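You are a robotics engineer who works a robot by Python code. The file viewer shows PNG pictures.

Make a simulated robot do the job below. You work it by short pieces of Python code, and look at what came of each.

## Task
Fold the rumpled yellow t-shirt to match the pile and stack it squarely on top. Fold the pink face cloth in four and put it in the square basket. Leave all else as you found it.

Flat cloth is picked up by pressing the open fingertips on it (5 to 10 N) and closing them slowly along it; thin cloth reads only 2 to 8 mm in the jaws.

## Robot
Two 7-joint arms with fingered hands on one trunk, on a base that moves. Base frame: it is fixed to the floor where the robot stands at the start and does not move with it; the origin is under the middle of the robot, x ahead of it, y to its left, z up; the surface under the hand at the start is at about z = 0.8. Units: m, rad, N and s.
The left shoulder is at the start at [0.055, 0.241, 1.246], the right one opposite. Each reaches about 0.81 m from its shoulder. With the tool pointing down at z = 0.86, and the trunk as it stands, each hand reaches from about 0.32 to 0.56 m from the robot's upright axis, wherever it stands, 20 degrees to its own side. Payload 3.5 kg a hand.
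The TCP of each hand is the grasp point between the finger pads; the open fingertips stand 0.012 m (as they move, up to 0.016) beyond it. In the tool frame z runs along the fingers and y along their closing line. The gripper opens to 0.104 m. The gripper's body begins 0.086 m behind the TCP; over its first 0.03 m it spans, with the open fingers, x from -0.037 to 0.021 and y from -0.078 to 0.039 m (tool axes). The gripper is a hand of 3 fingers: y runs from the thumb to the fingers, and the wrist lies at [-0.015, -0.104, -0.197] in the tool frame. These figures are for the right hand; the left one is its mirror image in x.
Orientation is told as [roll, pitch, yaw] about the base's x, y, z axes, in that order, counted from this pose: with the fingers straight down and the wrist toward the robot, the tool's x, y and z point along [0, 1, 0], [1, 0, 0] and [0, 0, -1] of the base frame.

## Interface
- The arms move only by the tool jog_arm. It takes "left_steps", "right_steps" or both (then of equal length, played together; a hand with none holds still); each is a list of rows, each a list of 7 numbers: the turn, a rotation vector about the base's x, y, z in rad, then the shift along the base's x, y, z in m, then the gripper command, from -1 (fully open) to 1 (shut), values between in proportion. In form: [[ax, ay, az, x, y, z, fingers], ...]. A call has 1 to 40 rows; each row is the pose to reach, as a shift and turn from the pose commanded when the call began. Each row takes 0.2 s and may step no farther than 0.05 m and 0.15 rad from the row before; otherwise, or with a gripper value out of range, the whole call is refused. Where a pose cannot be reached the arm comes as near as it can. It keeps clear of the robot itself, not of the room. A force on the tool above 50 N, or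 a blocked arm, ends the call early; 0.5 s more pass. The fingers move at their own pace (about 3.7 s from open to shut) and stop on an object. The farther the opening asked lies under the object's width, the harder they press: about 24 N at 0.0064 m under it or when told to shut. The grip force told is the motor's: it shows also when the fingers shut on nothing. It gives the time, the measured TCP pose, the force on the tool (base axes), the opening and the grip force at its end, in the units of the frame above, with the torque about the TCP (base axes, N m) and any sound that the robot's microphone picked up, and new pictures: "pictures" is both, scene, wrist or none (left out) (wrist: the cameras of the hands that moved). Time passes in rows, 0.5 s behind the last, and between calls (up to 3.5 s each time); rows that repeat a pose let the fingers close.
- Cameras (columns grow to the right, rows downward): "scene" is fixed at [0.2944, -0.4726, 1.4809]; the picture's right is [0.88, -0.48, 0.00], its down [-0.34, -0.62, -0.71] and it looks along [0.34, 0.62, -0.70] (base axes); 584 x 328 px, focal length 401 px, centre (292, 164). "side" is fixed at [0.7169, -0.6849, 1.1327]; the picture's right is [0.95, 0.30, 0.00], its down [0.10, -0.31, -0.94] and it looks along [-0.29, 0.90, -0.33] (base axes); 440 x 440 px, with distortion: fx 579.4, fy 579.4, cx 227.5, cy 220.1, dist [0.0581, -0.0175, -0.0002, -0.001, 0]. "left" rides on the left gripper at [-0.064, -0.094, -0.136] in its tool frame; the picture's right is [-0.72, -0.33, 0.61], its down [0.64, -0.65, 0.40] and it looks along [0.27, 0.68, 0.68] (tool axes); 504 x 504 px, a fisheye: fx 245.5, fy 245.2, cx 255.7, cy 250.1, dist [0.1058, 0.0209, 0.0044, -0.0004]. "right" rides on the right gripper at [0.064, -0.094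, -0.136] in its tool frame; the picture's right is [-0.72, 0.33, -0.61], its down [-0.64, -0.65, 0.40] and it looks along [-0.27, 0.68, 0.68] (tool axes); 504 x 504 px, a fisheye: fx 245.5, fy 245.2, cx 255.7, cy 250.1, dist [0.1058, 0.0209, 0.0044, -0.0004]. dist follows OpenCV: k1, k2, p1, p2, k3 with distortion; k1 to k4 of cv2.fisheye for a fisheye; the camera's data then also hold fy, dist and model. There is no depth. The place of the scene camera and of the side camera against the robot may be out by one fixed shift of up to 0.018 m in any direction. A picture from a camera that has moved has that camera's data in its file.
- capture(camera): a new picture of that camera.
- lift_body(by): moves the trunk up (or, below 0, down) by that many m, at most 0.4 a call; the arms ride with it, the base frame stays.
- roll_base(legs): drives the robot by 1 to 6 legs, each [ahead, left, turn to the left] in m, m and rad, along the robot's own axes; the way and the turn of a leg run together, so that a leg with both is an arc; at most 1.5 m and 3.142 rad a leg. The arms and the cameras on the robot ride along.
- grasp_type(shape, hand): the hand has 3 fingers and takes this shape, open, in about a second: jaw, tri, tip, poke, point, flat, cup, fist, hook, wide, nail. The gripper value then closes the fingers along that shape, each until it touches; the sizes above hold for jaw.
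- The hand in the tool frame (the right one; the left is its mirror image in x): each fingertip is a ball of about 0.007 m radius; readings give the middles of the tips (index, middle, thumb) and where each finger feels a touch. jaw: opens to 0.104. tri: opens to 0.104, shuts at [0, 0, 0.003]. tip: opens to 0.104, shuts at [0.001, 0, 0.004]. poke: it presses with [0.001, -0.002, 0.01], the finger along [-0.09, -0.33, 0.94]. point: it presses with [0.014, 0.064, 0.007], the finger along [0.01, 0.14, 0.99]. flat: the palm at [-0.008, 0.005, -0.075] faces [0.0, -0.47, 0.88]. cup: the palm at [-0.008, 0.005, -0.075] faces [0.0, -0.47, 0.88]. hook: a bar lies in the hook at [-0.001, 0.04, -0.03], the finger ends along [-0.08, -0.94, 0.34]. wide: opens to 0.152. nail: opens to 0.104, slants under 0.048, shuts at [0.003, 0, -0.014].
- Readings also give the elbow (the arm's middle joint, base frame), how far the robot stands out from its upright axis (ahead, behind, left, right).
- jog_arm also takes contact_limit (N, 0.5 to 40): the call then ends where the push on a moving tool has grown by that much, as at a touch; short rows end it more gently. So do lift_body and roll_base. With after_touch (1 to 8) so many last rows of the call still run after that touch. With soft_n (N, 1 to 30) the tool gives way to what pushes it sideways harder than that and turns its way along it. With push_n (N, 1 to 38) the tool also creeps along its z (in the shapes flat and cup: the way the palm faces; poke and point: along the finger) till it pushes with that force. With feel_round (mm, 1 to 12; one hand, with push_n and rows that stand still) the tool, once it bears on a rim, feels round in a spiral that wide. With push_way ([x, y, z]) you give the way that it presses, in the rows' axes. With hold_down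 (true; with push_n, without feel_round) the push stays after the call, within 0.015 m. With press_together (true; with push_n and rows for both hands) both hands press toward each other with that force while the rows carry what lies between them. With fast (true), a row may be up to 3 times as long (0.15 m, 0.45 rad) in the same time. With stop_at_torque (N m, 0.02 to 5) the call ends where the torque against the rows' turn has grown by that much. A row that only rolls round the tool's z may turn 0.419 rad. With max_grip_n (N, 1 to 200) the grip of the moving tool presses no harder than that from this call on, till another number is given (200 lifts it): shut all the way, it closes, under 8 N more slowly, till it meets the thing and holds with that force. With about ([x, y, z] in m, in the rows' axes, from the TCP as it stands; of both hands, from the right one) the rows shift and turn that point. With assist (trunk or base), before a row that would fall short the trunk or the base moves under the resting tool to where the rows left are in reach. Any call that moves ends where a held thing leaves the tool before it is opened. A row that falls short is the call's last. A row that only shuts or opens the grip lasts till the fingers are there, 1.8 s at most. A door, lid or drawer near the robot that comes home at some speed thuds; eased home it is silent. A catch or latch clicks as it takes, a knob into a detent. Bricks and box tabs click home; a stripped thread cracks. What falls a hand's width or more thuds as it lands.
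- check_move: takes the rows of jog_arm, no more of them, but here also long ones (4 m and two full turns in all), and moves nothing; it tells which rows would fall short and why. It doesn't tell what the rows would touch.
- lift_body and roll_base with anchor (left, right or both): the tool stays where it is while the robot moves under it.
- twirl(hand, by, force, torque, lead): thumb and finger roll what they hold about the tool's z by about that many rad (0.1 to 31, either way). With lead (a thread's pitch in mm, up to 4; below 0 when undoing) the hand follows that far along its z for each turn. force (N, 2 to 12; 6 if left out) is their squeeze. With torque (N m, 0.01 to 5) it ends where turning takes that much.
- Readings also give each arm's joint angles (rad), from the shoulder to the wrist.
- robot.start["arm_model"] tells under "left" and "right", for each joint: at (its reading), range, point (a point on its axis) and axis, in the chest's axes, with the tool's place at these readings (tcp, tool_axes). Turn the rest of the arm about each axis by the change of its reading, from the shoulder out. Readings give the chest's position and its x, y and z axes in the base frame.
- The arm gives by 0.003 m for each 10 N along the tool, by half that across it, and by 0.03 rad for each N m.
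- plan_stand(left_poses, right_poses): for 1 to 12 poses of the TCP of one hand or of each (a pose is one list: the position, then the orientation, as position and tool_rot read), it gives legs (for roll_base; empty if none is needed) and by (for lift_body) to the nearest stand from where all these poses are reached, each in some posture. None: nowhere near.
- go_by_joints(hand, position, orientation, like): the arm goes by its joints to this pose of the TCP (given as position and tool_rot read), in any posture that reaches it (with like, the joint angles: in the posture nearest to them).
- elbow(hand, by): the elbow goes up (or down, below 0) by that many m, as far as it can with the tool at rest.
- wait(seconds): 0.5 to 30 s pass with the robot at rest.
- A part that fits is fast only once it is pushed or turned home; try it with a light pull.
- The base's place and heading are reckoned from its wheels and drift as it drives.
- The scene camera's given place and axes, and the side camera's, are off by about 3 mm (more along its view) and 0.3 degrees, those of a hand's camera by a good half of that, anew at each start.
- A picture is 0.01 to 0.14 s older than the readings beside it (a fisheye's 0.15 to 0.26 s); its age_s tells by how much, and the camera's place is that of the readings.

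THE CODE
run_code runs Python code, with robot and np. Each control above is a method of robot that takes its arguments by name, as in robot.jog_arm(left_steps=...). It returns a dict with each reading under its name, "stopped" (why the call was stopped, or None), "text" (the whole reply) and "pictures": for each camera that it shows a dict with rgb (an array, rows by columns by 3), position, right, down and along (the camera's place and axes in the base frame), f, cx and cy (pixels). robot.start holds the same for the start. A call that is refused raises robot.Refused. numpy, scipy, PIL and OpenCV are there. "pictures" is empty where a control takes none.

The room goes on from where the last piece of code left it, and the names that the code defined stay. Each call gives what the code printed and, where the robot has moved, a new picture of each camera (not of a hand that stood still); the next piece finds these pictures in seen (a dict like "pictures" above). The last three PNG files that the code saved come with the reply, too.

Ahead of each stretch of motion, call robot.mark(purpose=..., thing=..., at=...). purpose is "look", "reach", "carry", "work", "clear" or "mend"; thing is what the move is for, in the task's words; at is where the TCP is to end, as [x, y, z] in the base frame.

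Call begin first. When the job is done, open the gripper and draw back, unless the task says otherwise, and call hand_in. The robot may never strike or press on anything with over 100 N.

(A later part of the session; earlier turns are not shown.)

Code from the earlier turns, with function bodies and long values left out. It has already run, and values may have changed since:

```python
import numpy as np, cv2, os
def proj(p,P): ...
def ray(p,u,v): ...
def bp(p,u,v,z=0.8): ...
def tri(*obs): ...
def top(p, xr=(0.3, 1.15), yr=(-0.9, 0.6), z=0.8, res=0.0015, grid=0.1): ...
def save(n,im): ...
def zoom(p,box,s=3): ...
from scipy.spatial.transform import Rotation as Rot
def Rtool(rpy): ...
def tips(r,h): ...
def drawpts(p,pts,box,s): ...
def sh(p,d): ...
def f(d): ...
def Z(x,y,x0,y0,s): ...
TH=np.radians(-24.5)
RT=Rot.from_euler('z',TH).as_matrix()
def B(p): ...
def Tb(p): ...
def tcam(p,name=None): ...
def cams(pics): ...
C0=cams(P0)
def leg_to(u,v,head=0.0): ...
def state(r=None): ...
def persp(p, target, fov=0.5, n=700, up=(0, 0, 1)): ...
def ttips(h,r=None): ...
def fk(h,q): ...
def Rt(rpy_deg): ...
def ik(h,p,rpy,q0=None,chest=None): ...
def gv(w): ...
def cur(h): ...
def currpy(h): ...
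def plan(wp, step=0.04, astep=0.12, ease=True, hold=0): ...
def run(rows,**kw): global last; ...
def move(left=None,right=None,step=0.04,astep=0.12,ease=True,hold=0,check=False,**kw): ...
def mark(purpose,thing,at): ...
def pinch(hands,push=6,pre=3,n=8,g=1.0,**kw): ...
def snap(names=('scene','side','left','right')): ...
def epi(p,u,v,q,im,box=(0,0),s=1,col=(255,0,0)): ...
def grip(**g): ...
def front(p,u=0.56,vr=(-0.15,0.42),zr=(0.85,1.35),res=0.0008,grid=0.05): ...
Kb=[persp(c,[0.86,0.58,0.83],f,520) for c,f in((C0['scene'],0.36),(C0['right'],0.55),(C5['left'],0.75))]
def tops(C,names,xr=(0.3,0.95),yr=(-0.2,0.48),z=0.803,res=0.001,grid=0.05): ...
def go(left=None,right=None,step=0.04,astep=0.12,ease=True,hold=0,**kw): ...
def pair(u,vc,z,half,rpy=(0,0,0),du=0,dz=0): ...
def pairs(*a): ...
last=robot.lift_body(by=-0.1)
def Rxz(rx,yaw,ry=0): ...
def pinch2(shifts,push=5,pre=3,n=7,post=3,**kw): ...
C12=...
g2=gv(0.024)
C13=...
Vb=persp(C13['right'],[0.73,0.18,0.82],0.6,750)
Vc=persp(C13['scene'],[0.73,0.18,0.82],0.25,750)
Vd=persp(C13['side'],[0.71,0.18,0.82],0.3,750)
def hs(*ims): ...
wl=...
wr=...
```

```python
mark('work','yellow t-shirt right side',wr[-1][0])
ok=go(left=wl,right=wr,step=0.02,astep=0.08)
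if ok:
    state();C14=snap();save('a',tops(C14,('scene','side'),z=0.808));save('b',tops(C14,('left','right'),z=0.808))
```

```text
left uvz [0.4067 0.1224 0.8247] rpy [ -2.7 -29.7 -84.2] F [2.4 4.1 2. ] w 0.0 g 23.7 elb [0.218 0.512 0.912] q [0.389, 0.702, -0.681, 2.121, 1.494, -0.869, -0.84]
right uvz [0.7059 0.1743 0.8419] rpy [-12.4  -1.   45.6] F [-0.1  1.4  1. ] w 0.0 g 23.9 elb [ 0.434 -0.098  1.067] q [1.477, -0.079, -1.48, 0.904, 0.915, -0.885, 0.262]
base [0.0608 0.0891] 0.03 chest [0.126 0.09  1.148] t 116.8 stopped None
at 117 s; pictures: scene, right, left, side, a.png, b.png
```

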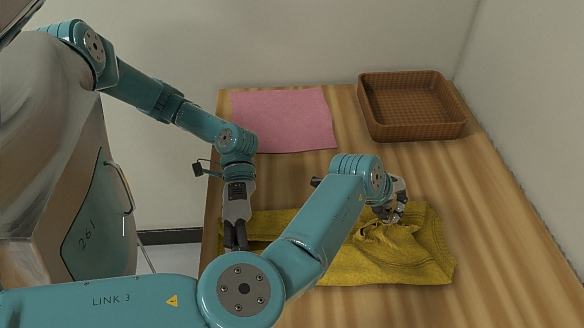

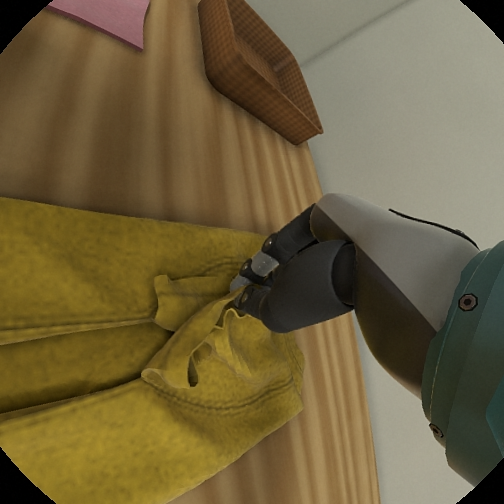

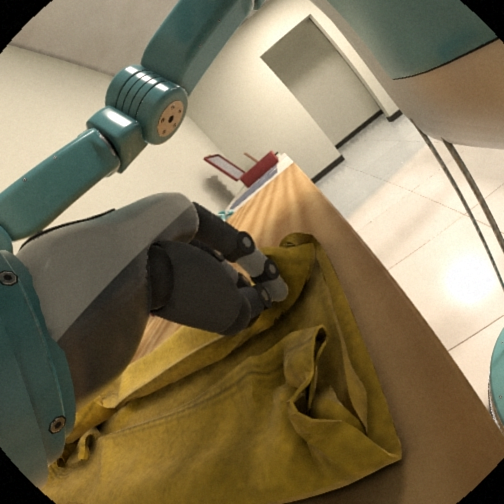

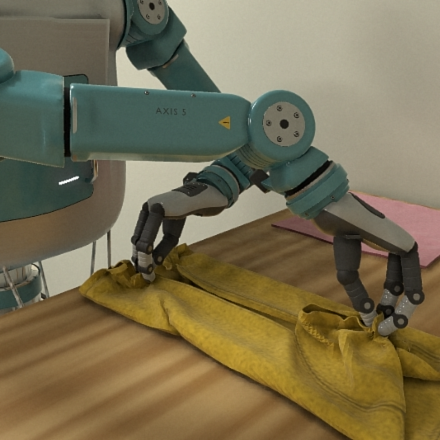

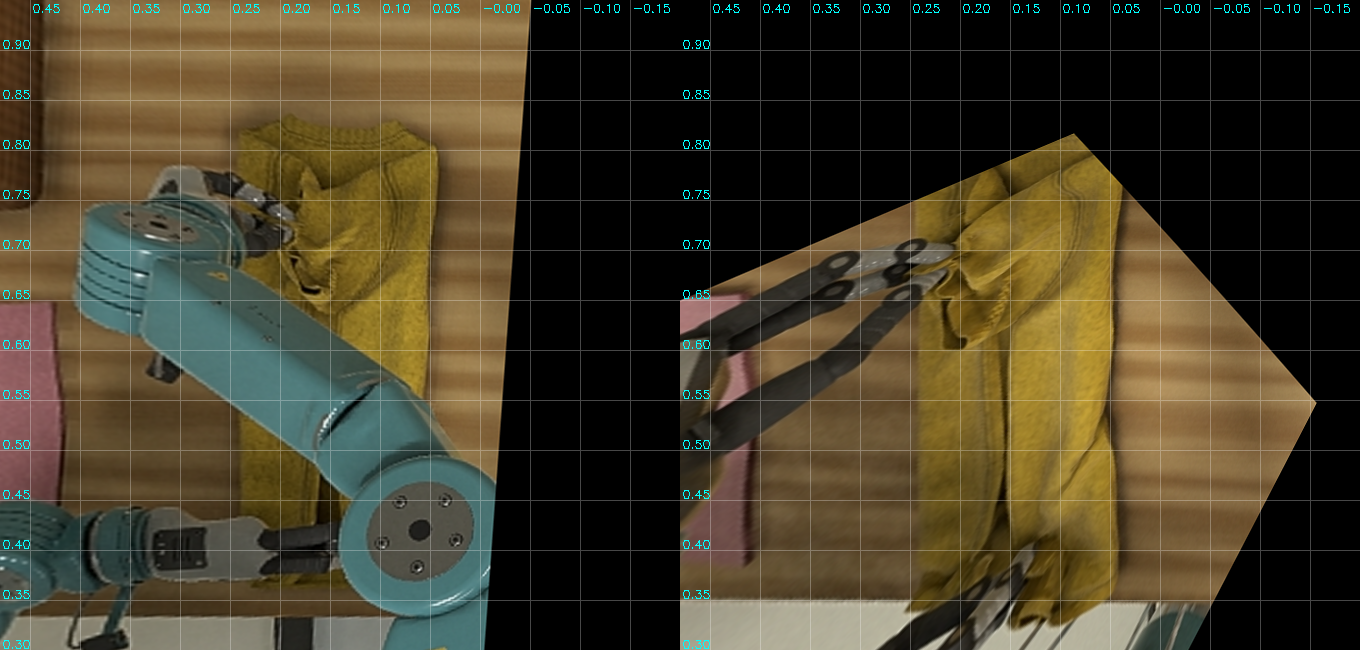

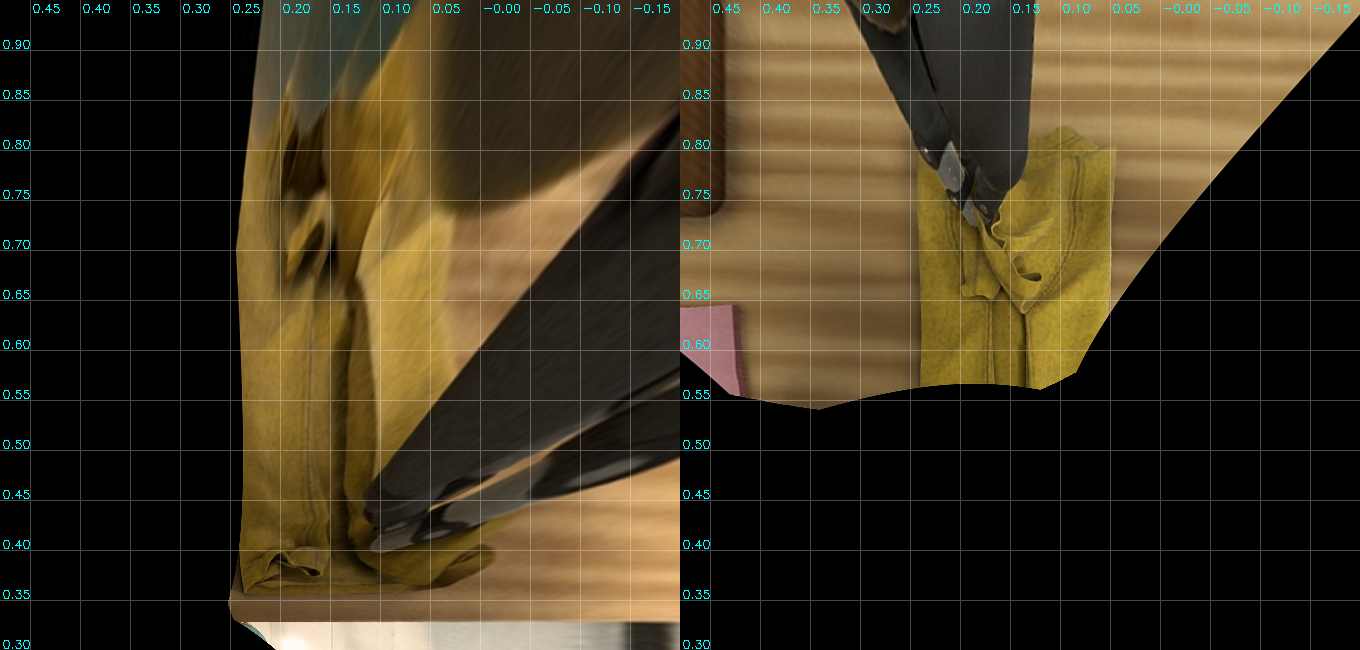

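```python
ok=go(left=[([0.406,0.132,0.822],Rxz(-32,-85),None)],right=[([0.712,0.193,0.827],Rxz(-10,45,-10),None)],step=0.01)
if ok:
    state()
    mark('clear','yellow t-shirt right side',[0.72,0.2,0.88])
    fr=(0.25,0.5,0.75,1,1)
    run({'left_steps':[[0,0,0,*B([0,0.009*f,0.004*f]).tolist(),1+(g2-1)*f] for f in fr],'right_steps':[[0,0,0,*B([0.004*f,0.004*f,0.003*f]).tolist(),1+(g2-1)*f] for f in fr]})
    wl=[([0.406,0.16,0.865],Rxz(-25,-82),None),([0.47,0.25,0.92],Rxz(-10,-50),None),([0.58,0.29,0.93],[-15,-10,-15],None)]
    wr=[([0.715,0.205,0.875],Rxz(-6,45,-10),None),([0.70,0.12,0.925],Rxz(5,30,-10),None),([0.68,0.04,0.93],[15,-10,15],None)]
    ok=go(left=wl,right=wr,step=0.035)
    state();C15=snap();save('a',tops(C15,('scene','side'),z=0.808));save('b',tops(C15,('left','right'),z=0.808))
```

```text
left uvz [0.4054 0.132  0.821 ] rpy [ -3.1 -31.9 -84.2] F [2.7 4.  1.7] w 0.0 g 24.3 elb [0.208 0.518 0.914] q [0.346, 0.723, -0.648, 2.098, 1.593, -0.853, -0.949]
right uvz [0.7113 0.193  0.8272] rpy [-14.1   0.4  45.7] F [-0.4  0.9  1.5] w 0.0 g 24.1 elb [ 0.422 -0.056  1.066] q [1.464, -0.222, -1.484, 0.672, 0.93, -0.841, 0.173]
base [0.0608 0.0891] 0.03 chest [0.126 0.09  1.148] t 118.0 stopped None
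left uvz [0.5802 0.2897 0.9305] rpy [-15.5 -10.2 -14.9] F [-0.   1.5 -0.1] w 0.0248 g 0.1 elb [0.271 0.554 0.981] q [0.707, 0.874, -0.435, 2.143, 0.934, -1.196, 0.6]
right uvz [0.6802 0.0395 0.93  ] rpy [ 14.7 -10.2  15.1] F [ 0.   1.1 -0.2] w 0.0211 g 0.0 elb [ 0.405 -0.286  1.064] q [1.424, 0.555, -1.278, 1.672, 0.833, -0.977, 0.976]
base [0.0608 0.0891] 0.03 chest [0.127 0.09  1.147] t 122.7 stopped None
at 123 s; pictures: scene, right, left, side, a.png, b.png
```

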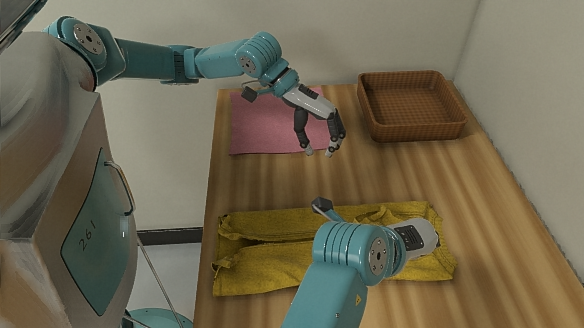

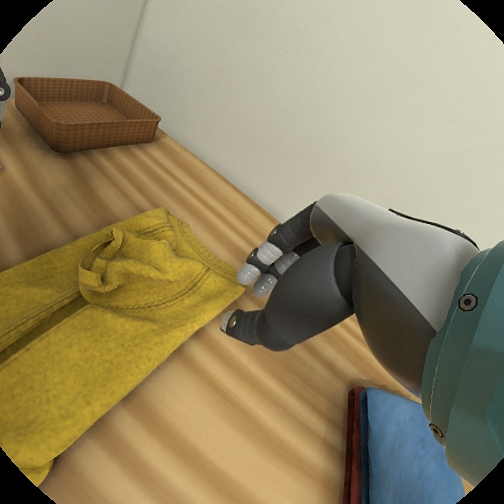

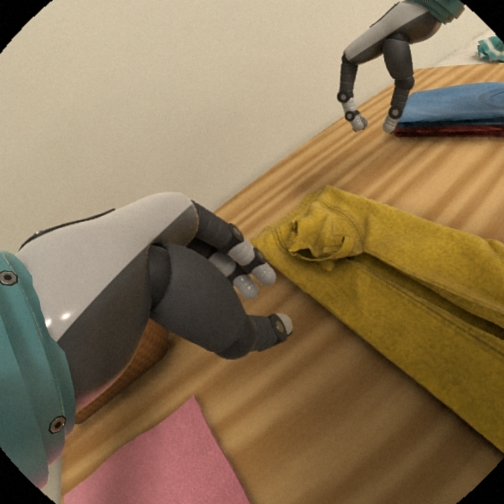

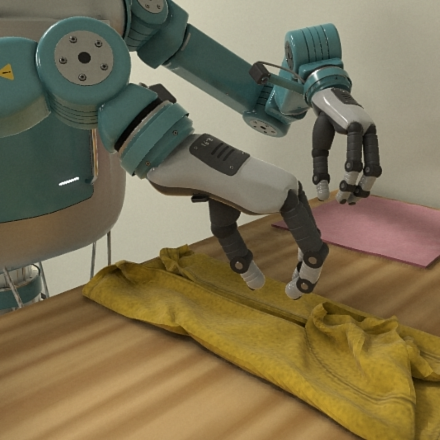

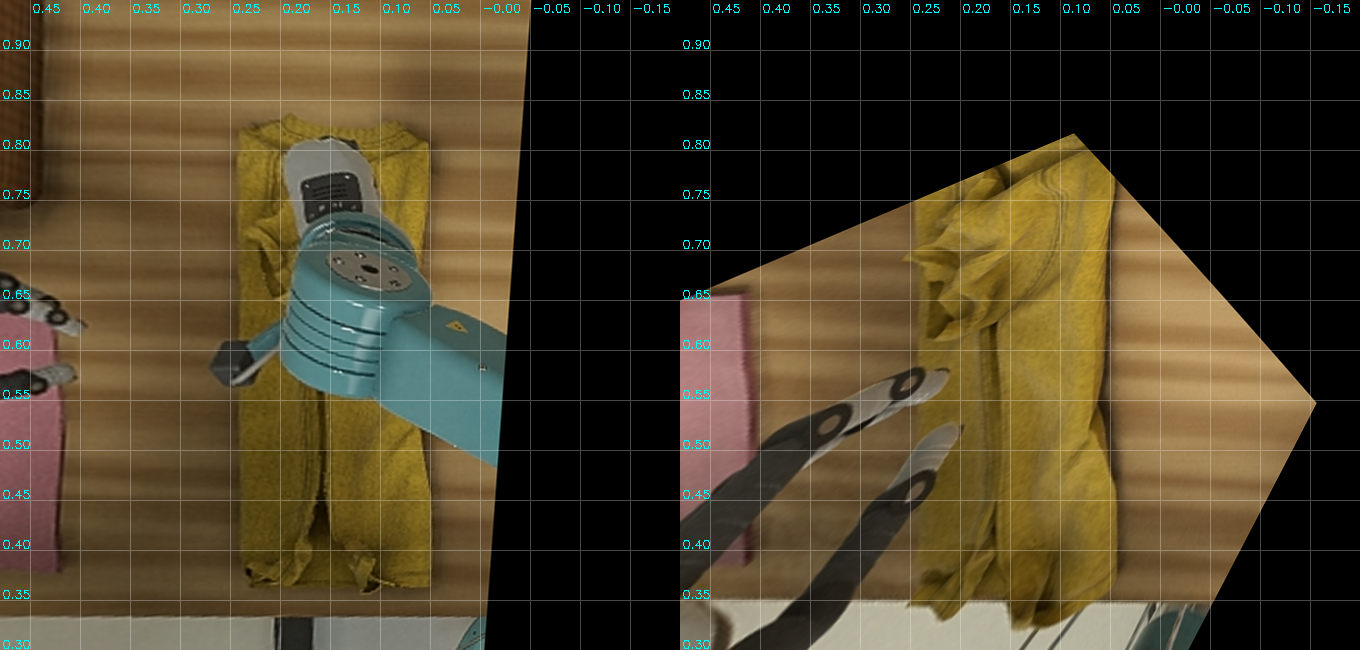

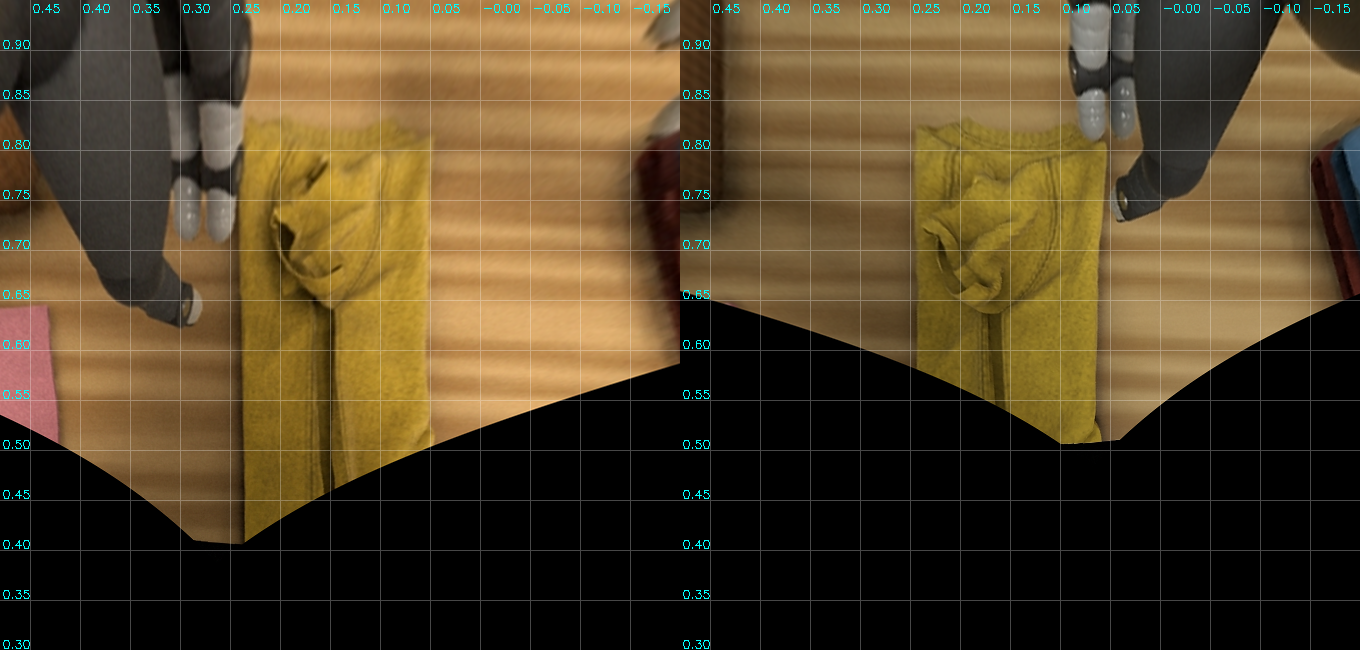

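```python
save('a',zoom(C15['side'],(60,220,440,440),3.7))
Va=persp(C15['right'],[0.73,0.15,0.82],0.9,750);Vb=persp(C15['left'],[0.73,0.15,0.82],0.65,750)
save('b',hs(Va['rgb'],Vb['rgb']))
for (u,v) in [(135,250),(130,280),(120,200),(155,273),(140,240)]:
    d=ray(C15['scene'],u,v);p=C15['scene']['position']
    print([(p+d*(y-p[1])/d[1]).round(3) for y in(0.0,0.09,0.19)])
for (u,v) in [(125,190),(120,215),(60,258),(108,275)]:
    d=ray(C15['side'],u,v);p=C15['side']['position']
    print([(p+d*(y-p[1])/d[1]).round(3) for y in(0.0,0.09,0.19)])
def chest_at(u,v,head=0):
    x,y,hh=last['robot x, y, heading'];b=Tb([x,y,0]);Q=Rot.from_euler('z',head-(hh-TH)).as_matrix()
    return np.array([u,v,0])+Q@(Tb(last['chest position'])-b),Q@RT.T@np.array(last['chest axes']).T
for bu,p in[(0.10,(0.81,0.812)),(0.10,(0.655,0.985)),(-0.04,(0.45,0.975)),(-0.04,(0.385,0.90)),(-0.04,(0.358,0.84))]:
    ch=chest_at(bu,0.145)
    print(bu,p,ik('left',[p[0],0.215,p[1]],[0,0,-22],chest=ch)[:3],ik('right',[p[0],0.075,p[1]],[0,0,22],chest=ch)[:3])
```

```text
[array([0.299, 0.   , 1.037]), array([0.245, 0.09 , 0.907]), array([0.186, 0.19 , 0.761])]
[array([0.272, 0.   , 0.964]), array([0.21 , 0.09 , 0.811]), array([0.142, 0.19 , 0.642])]
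[array([0.309, 0.   , 1.137]), array([0.258, 0.09 , 1.036]), array([0.202, 0.19 , 0.923])]
[array([0.31 , 0.   , 0.978]), array([0.26, 0.09, 0.83]), array([0.205, 0.19 , 0.666])]
[array([0.311, 0.   , 1.059]), array([0.261, 0.09 , 0.934]), array([0.205, 0.19 , 0.796])]
[array([0.529, 0.   , 0.985]), array([0.412, 0.09 , 0.943]), array([0.281, 0.19 , 0.896])]
[array([0.519, 0.   , 0.958]), array([0.399, 0.09 , 0.908]), array([0.265, 0.19 , 0.853])]
[array([0.403, 0.   , 0.88 ]), array([0.25 , 0.09 , 0.809]), array([0.081, 0.19 , 0.73 ])]
[array([0.492, 0.   , 0.886]), array([0.365, 0.09 , 0.817]), array([0.223, 0.19 , 0.739])]
0.1 (0.81, 0.812) (array([ 1.26,  0.05, -0.83,  0.73,  0.66, -0.97,  0.11]), 0.0001, array([0.462, 0.379, 1.019])) (array([ 1.41,  0.13, -1.31,  0.73,  1.03, -0.83,  0.26]), 0.0001, array([ 0.473, -0.106,  1.05 ]))
0.1 (0.655, 0.985) (array([ 1.27,  0.36, -0.81,  1.84,  0.75, -1.7 ,  0.63]), 0.0, array([0.452, 0.472, 1.027])) (array([ 1.64,  0.55, -1.31,  1.84,  1.04, -1.37,  0.88]), 0.0, array([ 0.456, -0.229,  1.122]))
-0.04 (0.45, 0.975) (array([ 1.19,  0.41, -0.83,  2.11,  0.75, -1.82,  0.78]), 0.0, array([0.298, 0.486, 1.008])) (array([ 1.62,  0.62, -1.32,  2.11,  1.  , -1.46,  1.07]), 0.0, array([ 0.305, -0.247,  1.116]))
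-0.04 (0.385, 0.9) (array([ 0.91,  0.46, -0.9 ,  2.34,  0.52, -1.81,  0.84]), 0.0, array([0.247, 0.499, 0.946])) (array([ 1.42,  0.66, -1.42,  2.35,  0.73, -1.51,  1.25]), 0.0, array([ 0.289, -0.256,  1.064]))
-0.04 (0.358, 0.84) (array([ 0.69,  0.49, -0.95,  2.37,  0.31, -1.7 ,  0.8 ]), 0.0, array([0.196, 0.507, 0.91 ])) (array([ 1.24,  0.66, -1.5 ,  2.37,  0.49, -1.49,  1.28]), 0.0, array([ 0.269, -0.257,  1.02 ]))
at 123 s; pictures: a.png, b.png
```

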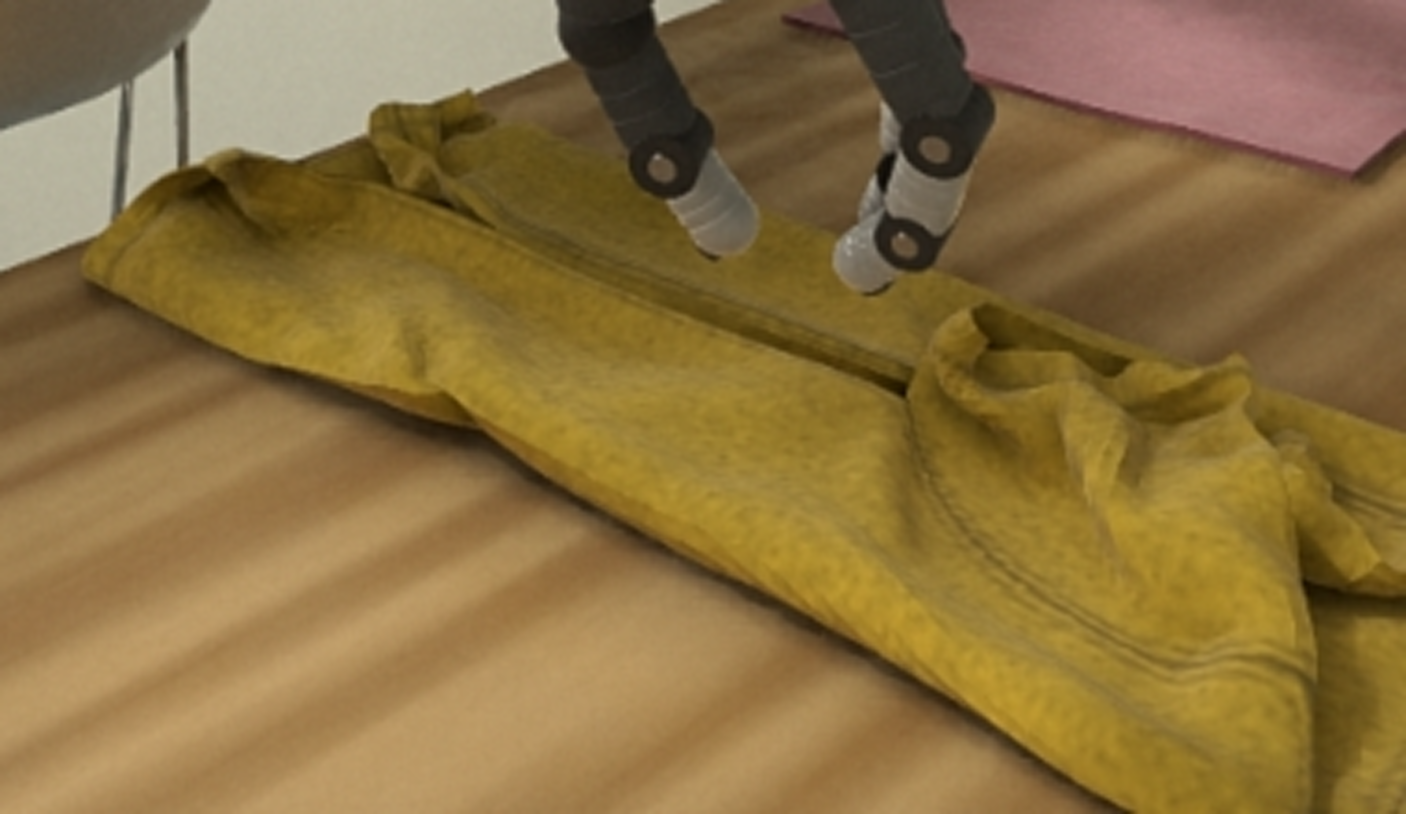

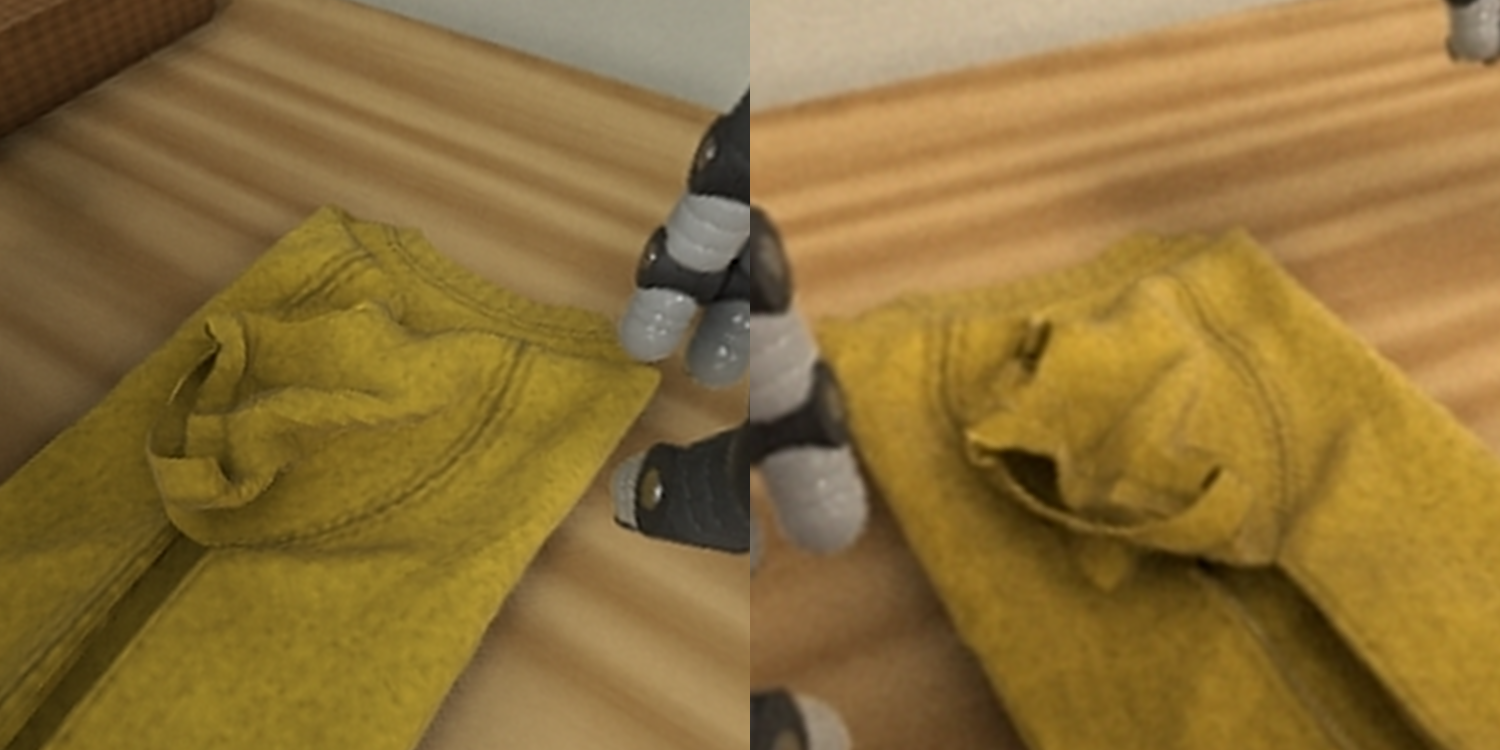

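```python
print('wall foot',bp(C0['scene'],160,244,0.0).round(3),bp(C0['scene'],100,247,0.0).round(3),bp(C0['scene'],200,241,0.0).round(3))
print('corner',tri((Kb[0],400,60),(Kb[1],312,120))[0].round(3), tri((Kb[0],398,100),(Kb[2],225,100))[0].round(3))
mark('reach','yellow t-shirt shoulders',[0.80,0.075,0.815])
last=robot.roll_base(legs=[leg_to(0.10,0.145)]);state()
g3=gv(0.028)
wl=[([0.74,0.26,0.905],[-6,-4,-20],g3),([0.80,0.218,0.86],[0,0,-22],None)]
wr=[([0.77,0.08,0.905],[6,-4,20],g3),([0.795,0.073,0.86],[0,0,22],None)]
ok=go(left=wl,right=wr,step=0.03)
if ok:
    state();C16=snap();save('a',tops(C16,('scene','left','right'),(0.68,0.9),(0.02,0.28),0.808,0.0005,0.025))
```

```text
wall foot [-0.023  0.737  0.   ] [-0.281  0.74   0.   ] [0.151 0.74  0.   ]
corner [1.053 0.72  0.914] [1.076 0.749 0.862]
left uvz [0.618  0.3458 0.9302] rpy [-15.5 -10.3 -14.9] F [0.8 1.7 0.3] w 0.0248 g 0.1 elb [0.308 0.61  0.981] q [0.705, 0.876, -0.435, 2.143, 0.934, -1.196, 0.599]
right uvz [0.7189 0.0958 0.93  ] rpy [ 15.  -10.2  15.2] F [-0.   1.3  0.2] w 0.0211 g 0.0 elb [ 0.444 -0.231  1.064] q [1.424, 0.555, -1.276, 1.669, 0.836, -0.974, 0.972]
base [0.1002 0.1447] 0.15 chest [0.165 0.145 1.147] t 123.9 stopped None
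left uvz [0.8004 0.2177 0.861 ] rpy [ -0.1   0.  -22. ] F [0.7 0.7 0.7] w 0.0276 g 0.1 elb [0.463 0.401 1.027] q [1.295, 0.122, -0.85, 0.93, 0.689, -1.117, 0.197]
right uvz [0.7946 0.0728 0.8605] rpy [-0.1 -0.2 21.9] F [-0.   1.   0.5] w 0.0254 g 0.0 elb [ 0.475 -0.143  1.072] q [1.491, 0.253, -1.363, 0.995, 1.031, -0.942, 0.422]
base [0.1004 0.145 ] 0.15 chest [0.165 0.145 1.147] t 126.3 stopped None
at 126 s; pictures: scene, right, left, side, a.png
```

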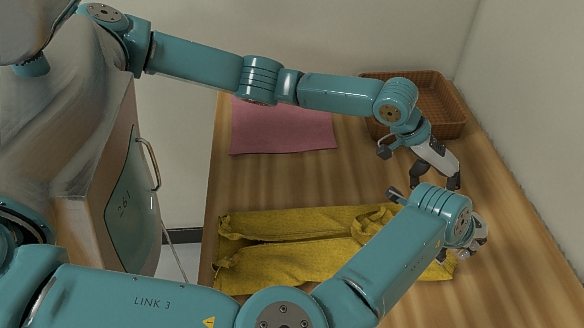

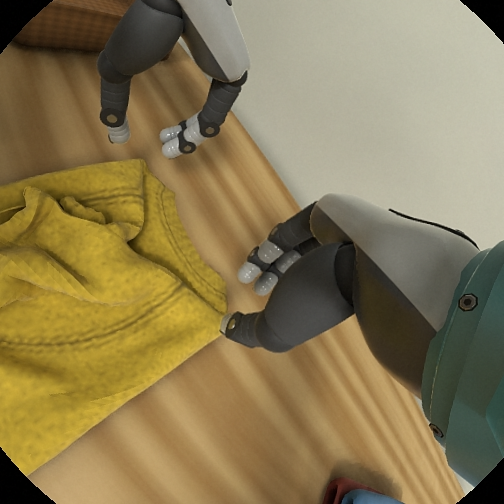

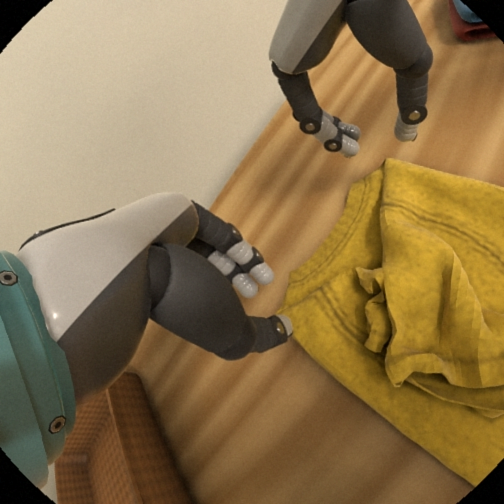

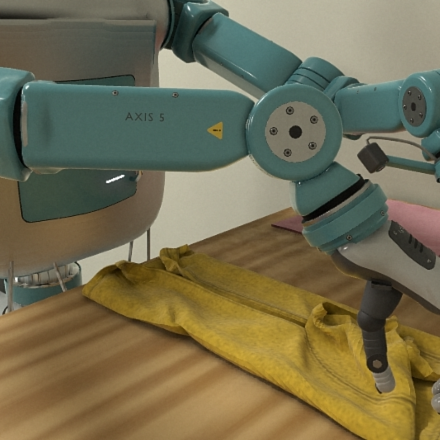

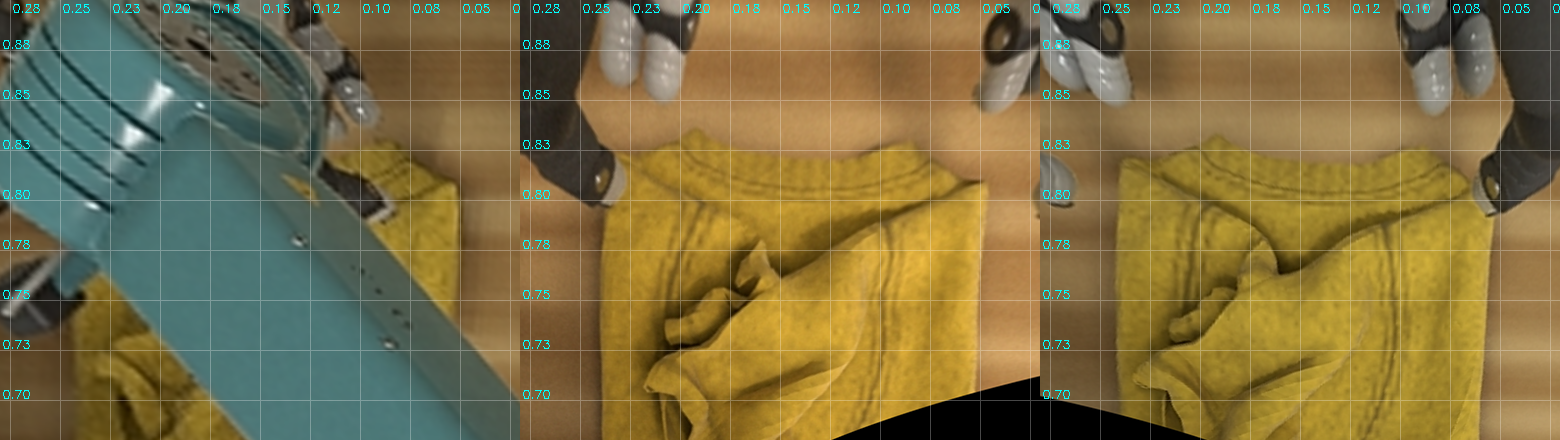

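```python
go(left=[([0.809,0.218,0.817],[0,0,-22],None)],right=[([0.803,0.074,0.817],[0,0,22],None)],step=0.014)
print(ttips('left'),ttips('right'))
pinch2({'left':[-0.010,0.004,0],'right':[-0.010,-0.004,0]},push=6);state()
```

```text
[[0.82501957 0.2042213  0.81212606]
 [0.8320831  0.2203438  0.81321305]
 [0.78866788 0.22528731 0.81283875]] [[0.8204762  0.08781315 0.81291738]
 [0.8271366  0.07313841 0.81294947]
 [0.78440758 0.06628865 0.81369886]]
left uvz [0.799  0.2208 0.813 ] rpy [  0.3  -0.3 -22. ] F [ 1.1 -1.5  6.4] w 0.0065 g 23.4 elb [0.456 0.396 1.009] q [1.23, 0.105, -0.859, 0.855, 0.66, -1.004, 0.164]
right uvz [0.7928 0.0707 0.8117] rpy [ 0.3  0.1 21.9] F [-0.5  2.2  6.2] w 0.004 g 24.2 elb [ 0.47  -0.133  1.048] q [1.407, 0.218, -1.361, 0.904, 1.005, -0.852, 0.382]
base [0.1004 0.145 ] 0.15 chest [0.164 0.145 1.147] t 130.9 stopped None
at 131 s; pictures: scene, right, left, side
```

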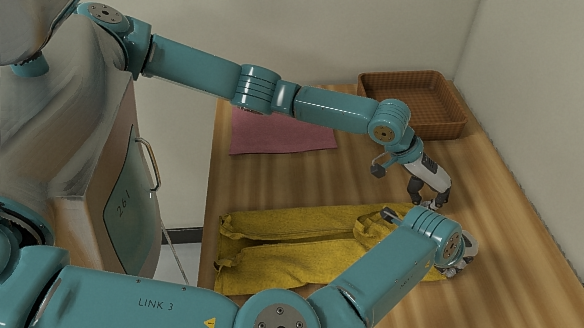

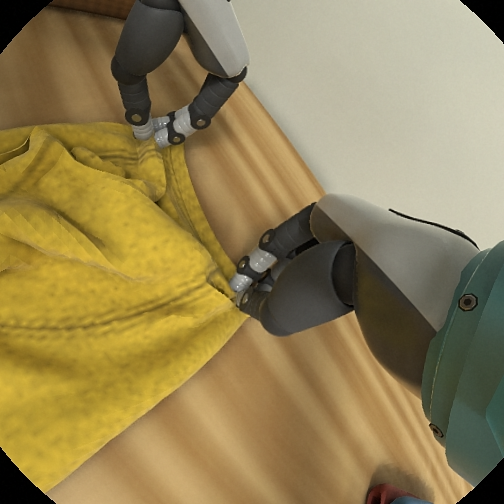

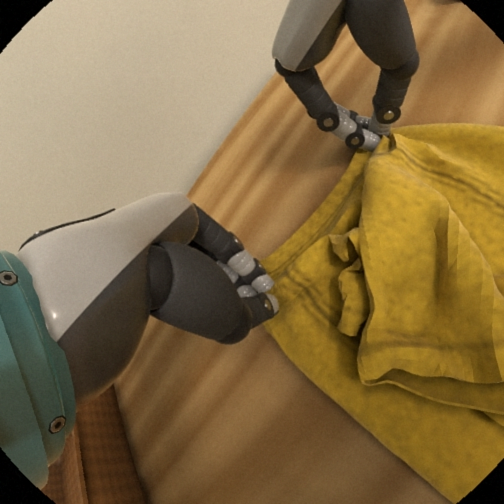

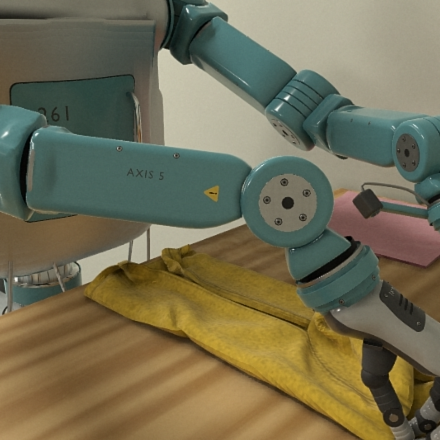

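```python
mark('work','yellow t-shirt half fold',[0.36,0.071,0.84])
ok=go(**pairs((0.785,0.1457,0.86,0.075,(0,0,22),0.003),(0.735,0.1457,0.935,0.075,(0,-3,22),0.002),(0.655,0.1457,0.985,0.075,(0,-5,22),0.001)),step=0.025)
state()
```

```text
left uvz [0.6559 0.2221 0.9812] rpy [ -0.1  -4.8 -21.8] F [ 1.1  0.8 -0.1] w 0.0022 g 24.0 elb [0.438 0.482 1.009] q [1.192, 0.387, -0.77, 1.916, 0.681, -1.653, 0.609]
right uvz [0.6545 0.0697 0.9823] rpy [-0.5 -5.  22.3] F [ 0.2  0.8 -0.1] w 0.0006 g 24.0 elb [ 0.447 -0.241  1.105] q [1.571, 0.597, -1.262, 1.927, 0.923, -1.356, 0.899]
base [0.1004 0.145 ] 0.15 chest [0.165 0.145 1.147] t 134.8 stopped None
at 135 s; pictures: scene, right, left, side
```

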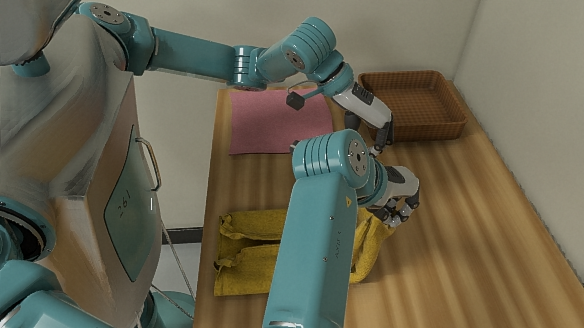

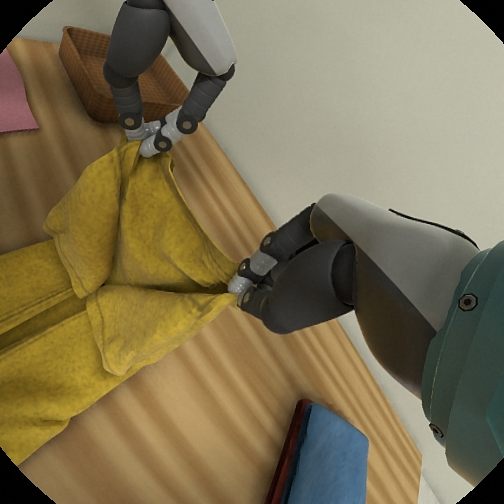

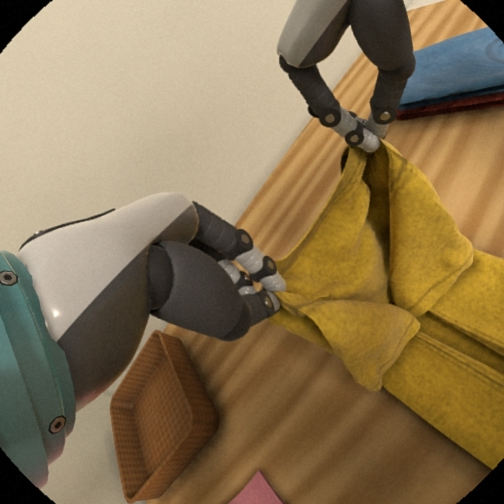

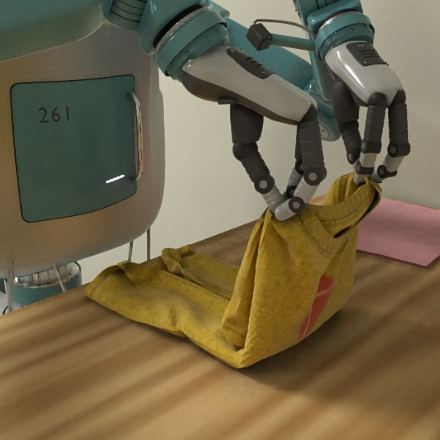

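```python
C17=snap()
Va=persp(C17['right'],[0.62,0.145,0.88],1.2,750);Vb=persp(C17['left'],[0.62,0.145,0.88],1.2,750)
save('a',hs(Va['rgb'],Vb['rgb']))
save('b',zoom(C17['side'],(160,160,400,380),4))
```

```text
at 136 s; pictures: a.png, b.png
```

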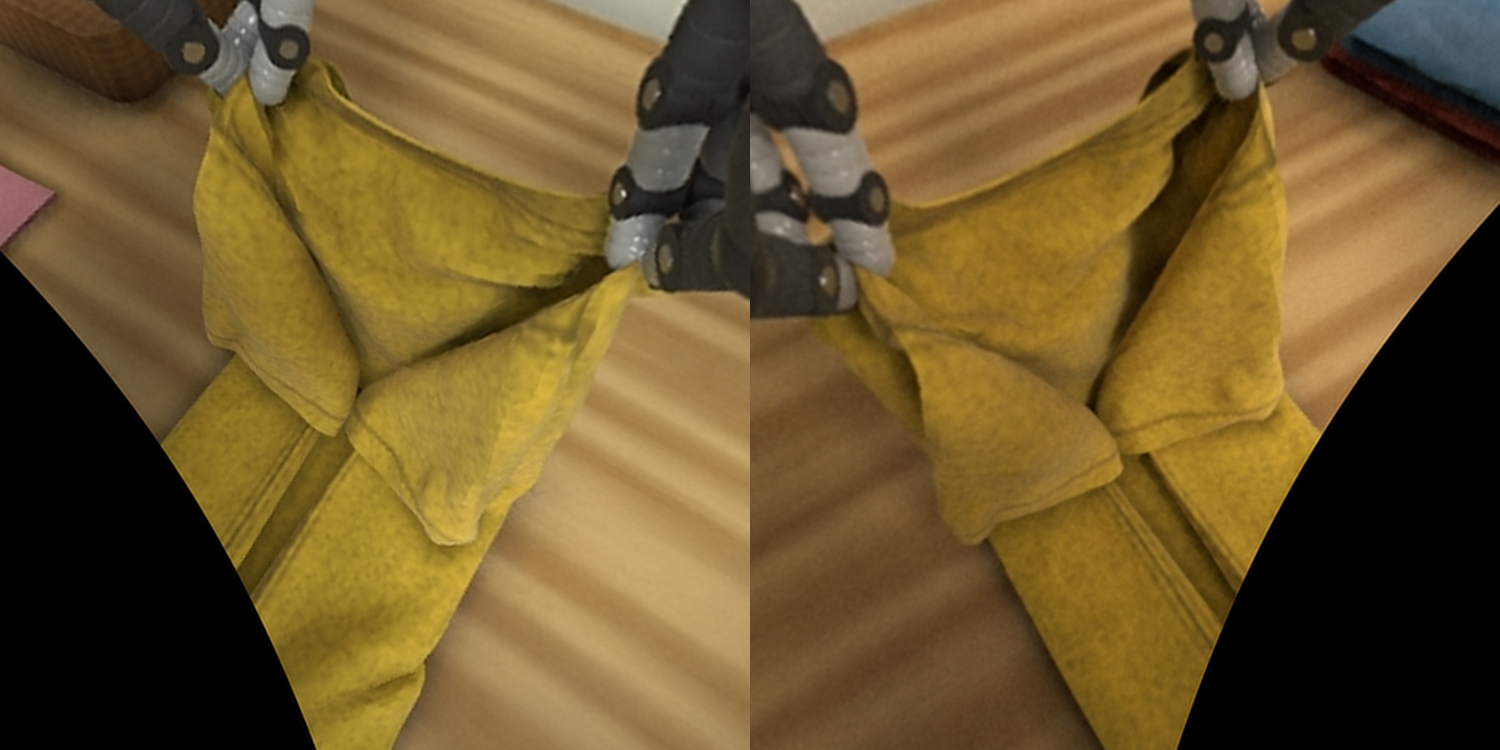

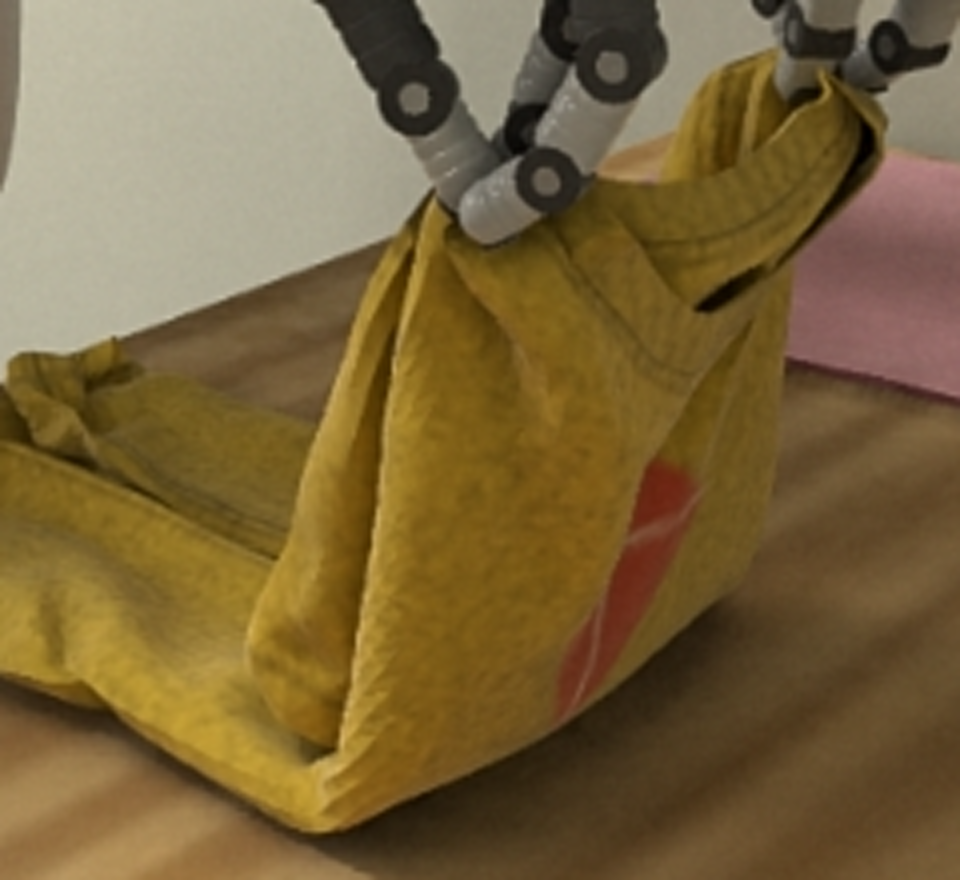

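```python
last=robot.roll_base(legs=[leg_to(-0.045,0.145)]);state()
ok=go(**pairs((0.445,0.1457,0.95,0.075,(0,-10,22),0.0),(0.39,0.1457,0.89,0.075,(0,-14,22),-0.001),(0.368,0.1457,0.85,0.075,(0,-18,22),-0.002)),step=0.02)
if ok:
    state();C18=snap();save('a',tops(C18,('scene','left','right'),(0.3,0.66),(0.0,0.3),0.812,0.0006,0.025));save('b',zoom(C18['side'],(20,180,340,380),4))
```

```text
left uvz [0.5159 0.2208 0.9818] rpy [ -0.1  -4.8 -21.9] F [0.8 0.4 0.2] w 0.0022 g 23.6 elb [0.3   0.481 1.009] q [1.192, 0.387, -0.77, 1.916, 0.682, -1.655, 0.609]
right uvz [0.5148 0.0687 0.982 ] rpy [-0.5 -5.  22.2] F [-0.7  1.1  0.4] w 0.0006 g 24.6 elb [ 0.307 -0.242  1.104] q [1.571, 0.597, -1.264, 1.925, 0.925, -1.354, 0.899]
base [-0.0373  0.1434] 0.09 chest [0.025 0.145 1.147] t 137.7 stopped None
left uvz [0.367  0.2211 0.8491] rpy [ -0.1 -17.9 -22. ] F [0.3 1.  0.3] w 0.0022 g 24.0 elb [0.155 0.551 0.915] q [0.574, 0.663, -1.038, 2.478, -0.035, -1.384, 0.902]
right uvz [0.3708 0.0708 0.8495] rpy [  0.3 -17.8  22.1] F [-0.   1.   0.8] w 0.0006 g 24.3 elb [ 0.235 -0.284  1.001] q [1.11, 0.764, -1.573, 2.464, 0.009, -1.384, 1.346]
base [-0.0379  0.1435] 0.09 chest [0.025 0.145 1.147] t 141.9 stopped None
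at 142 s; pictures: scene, right, left, side, a.png, b.png
```

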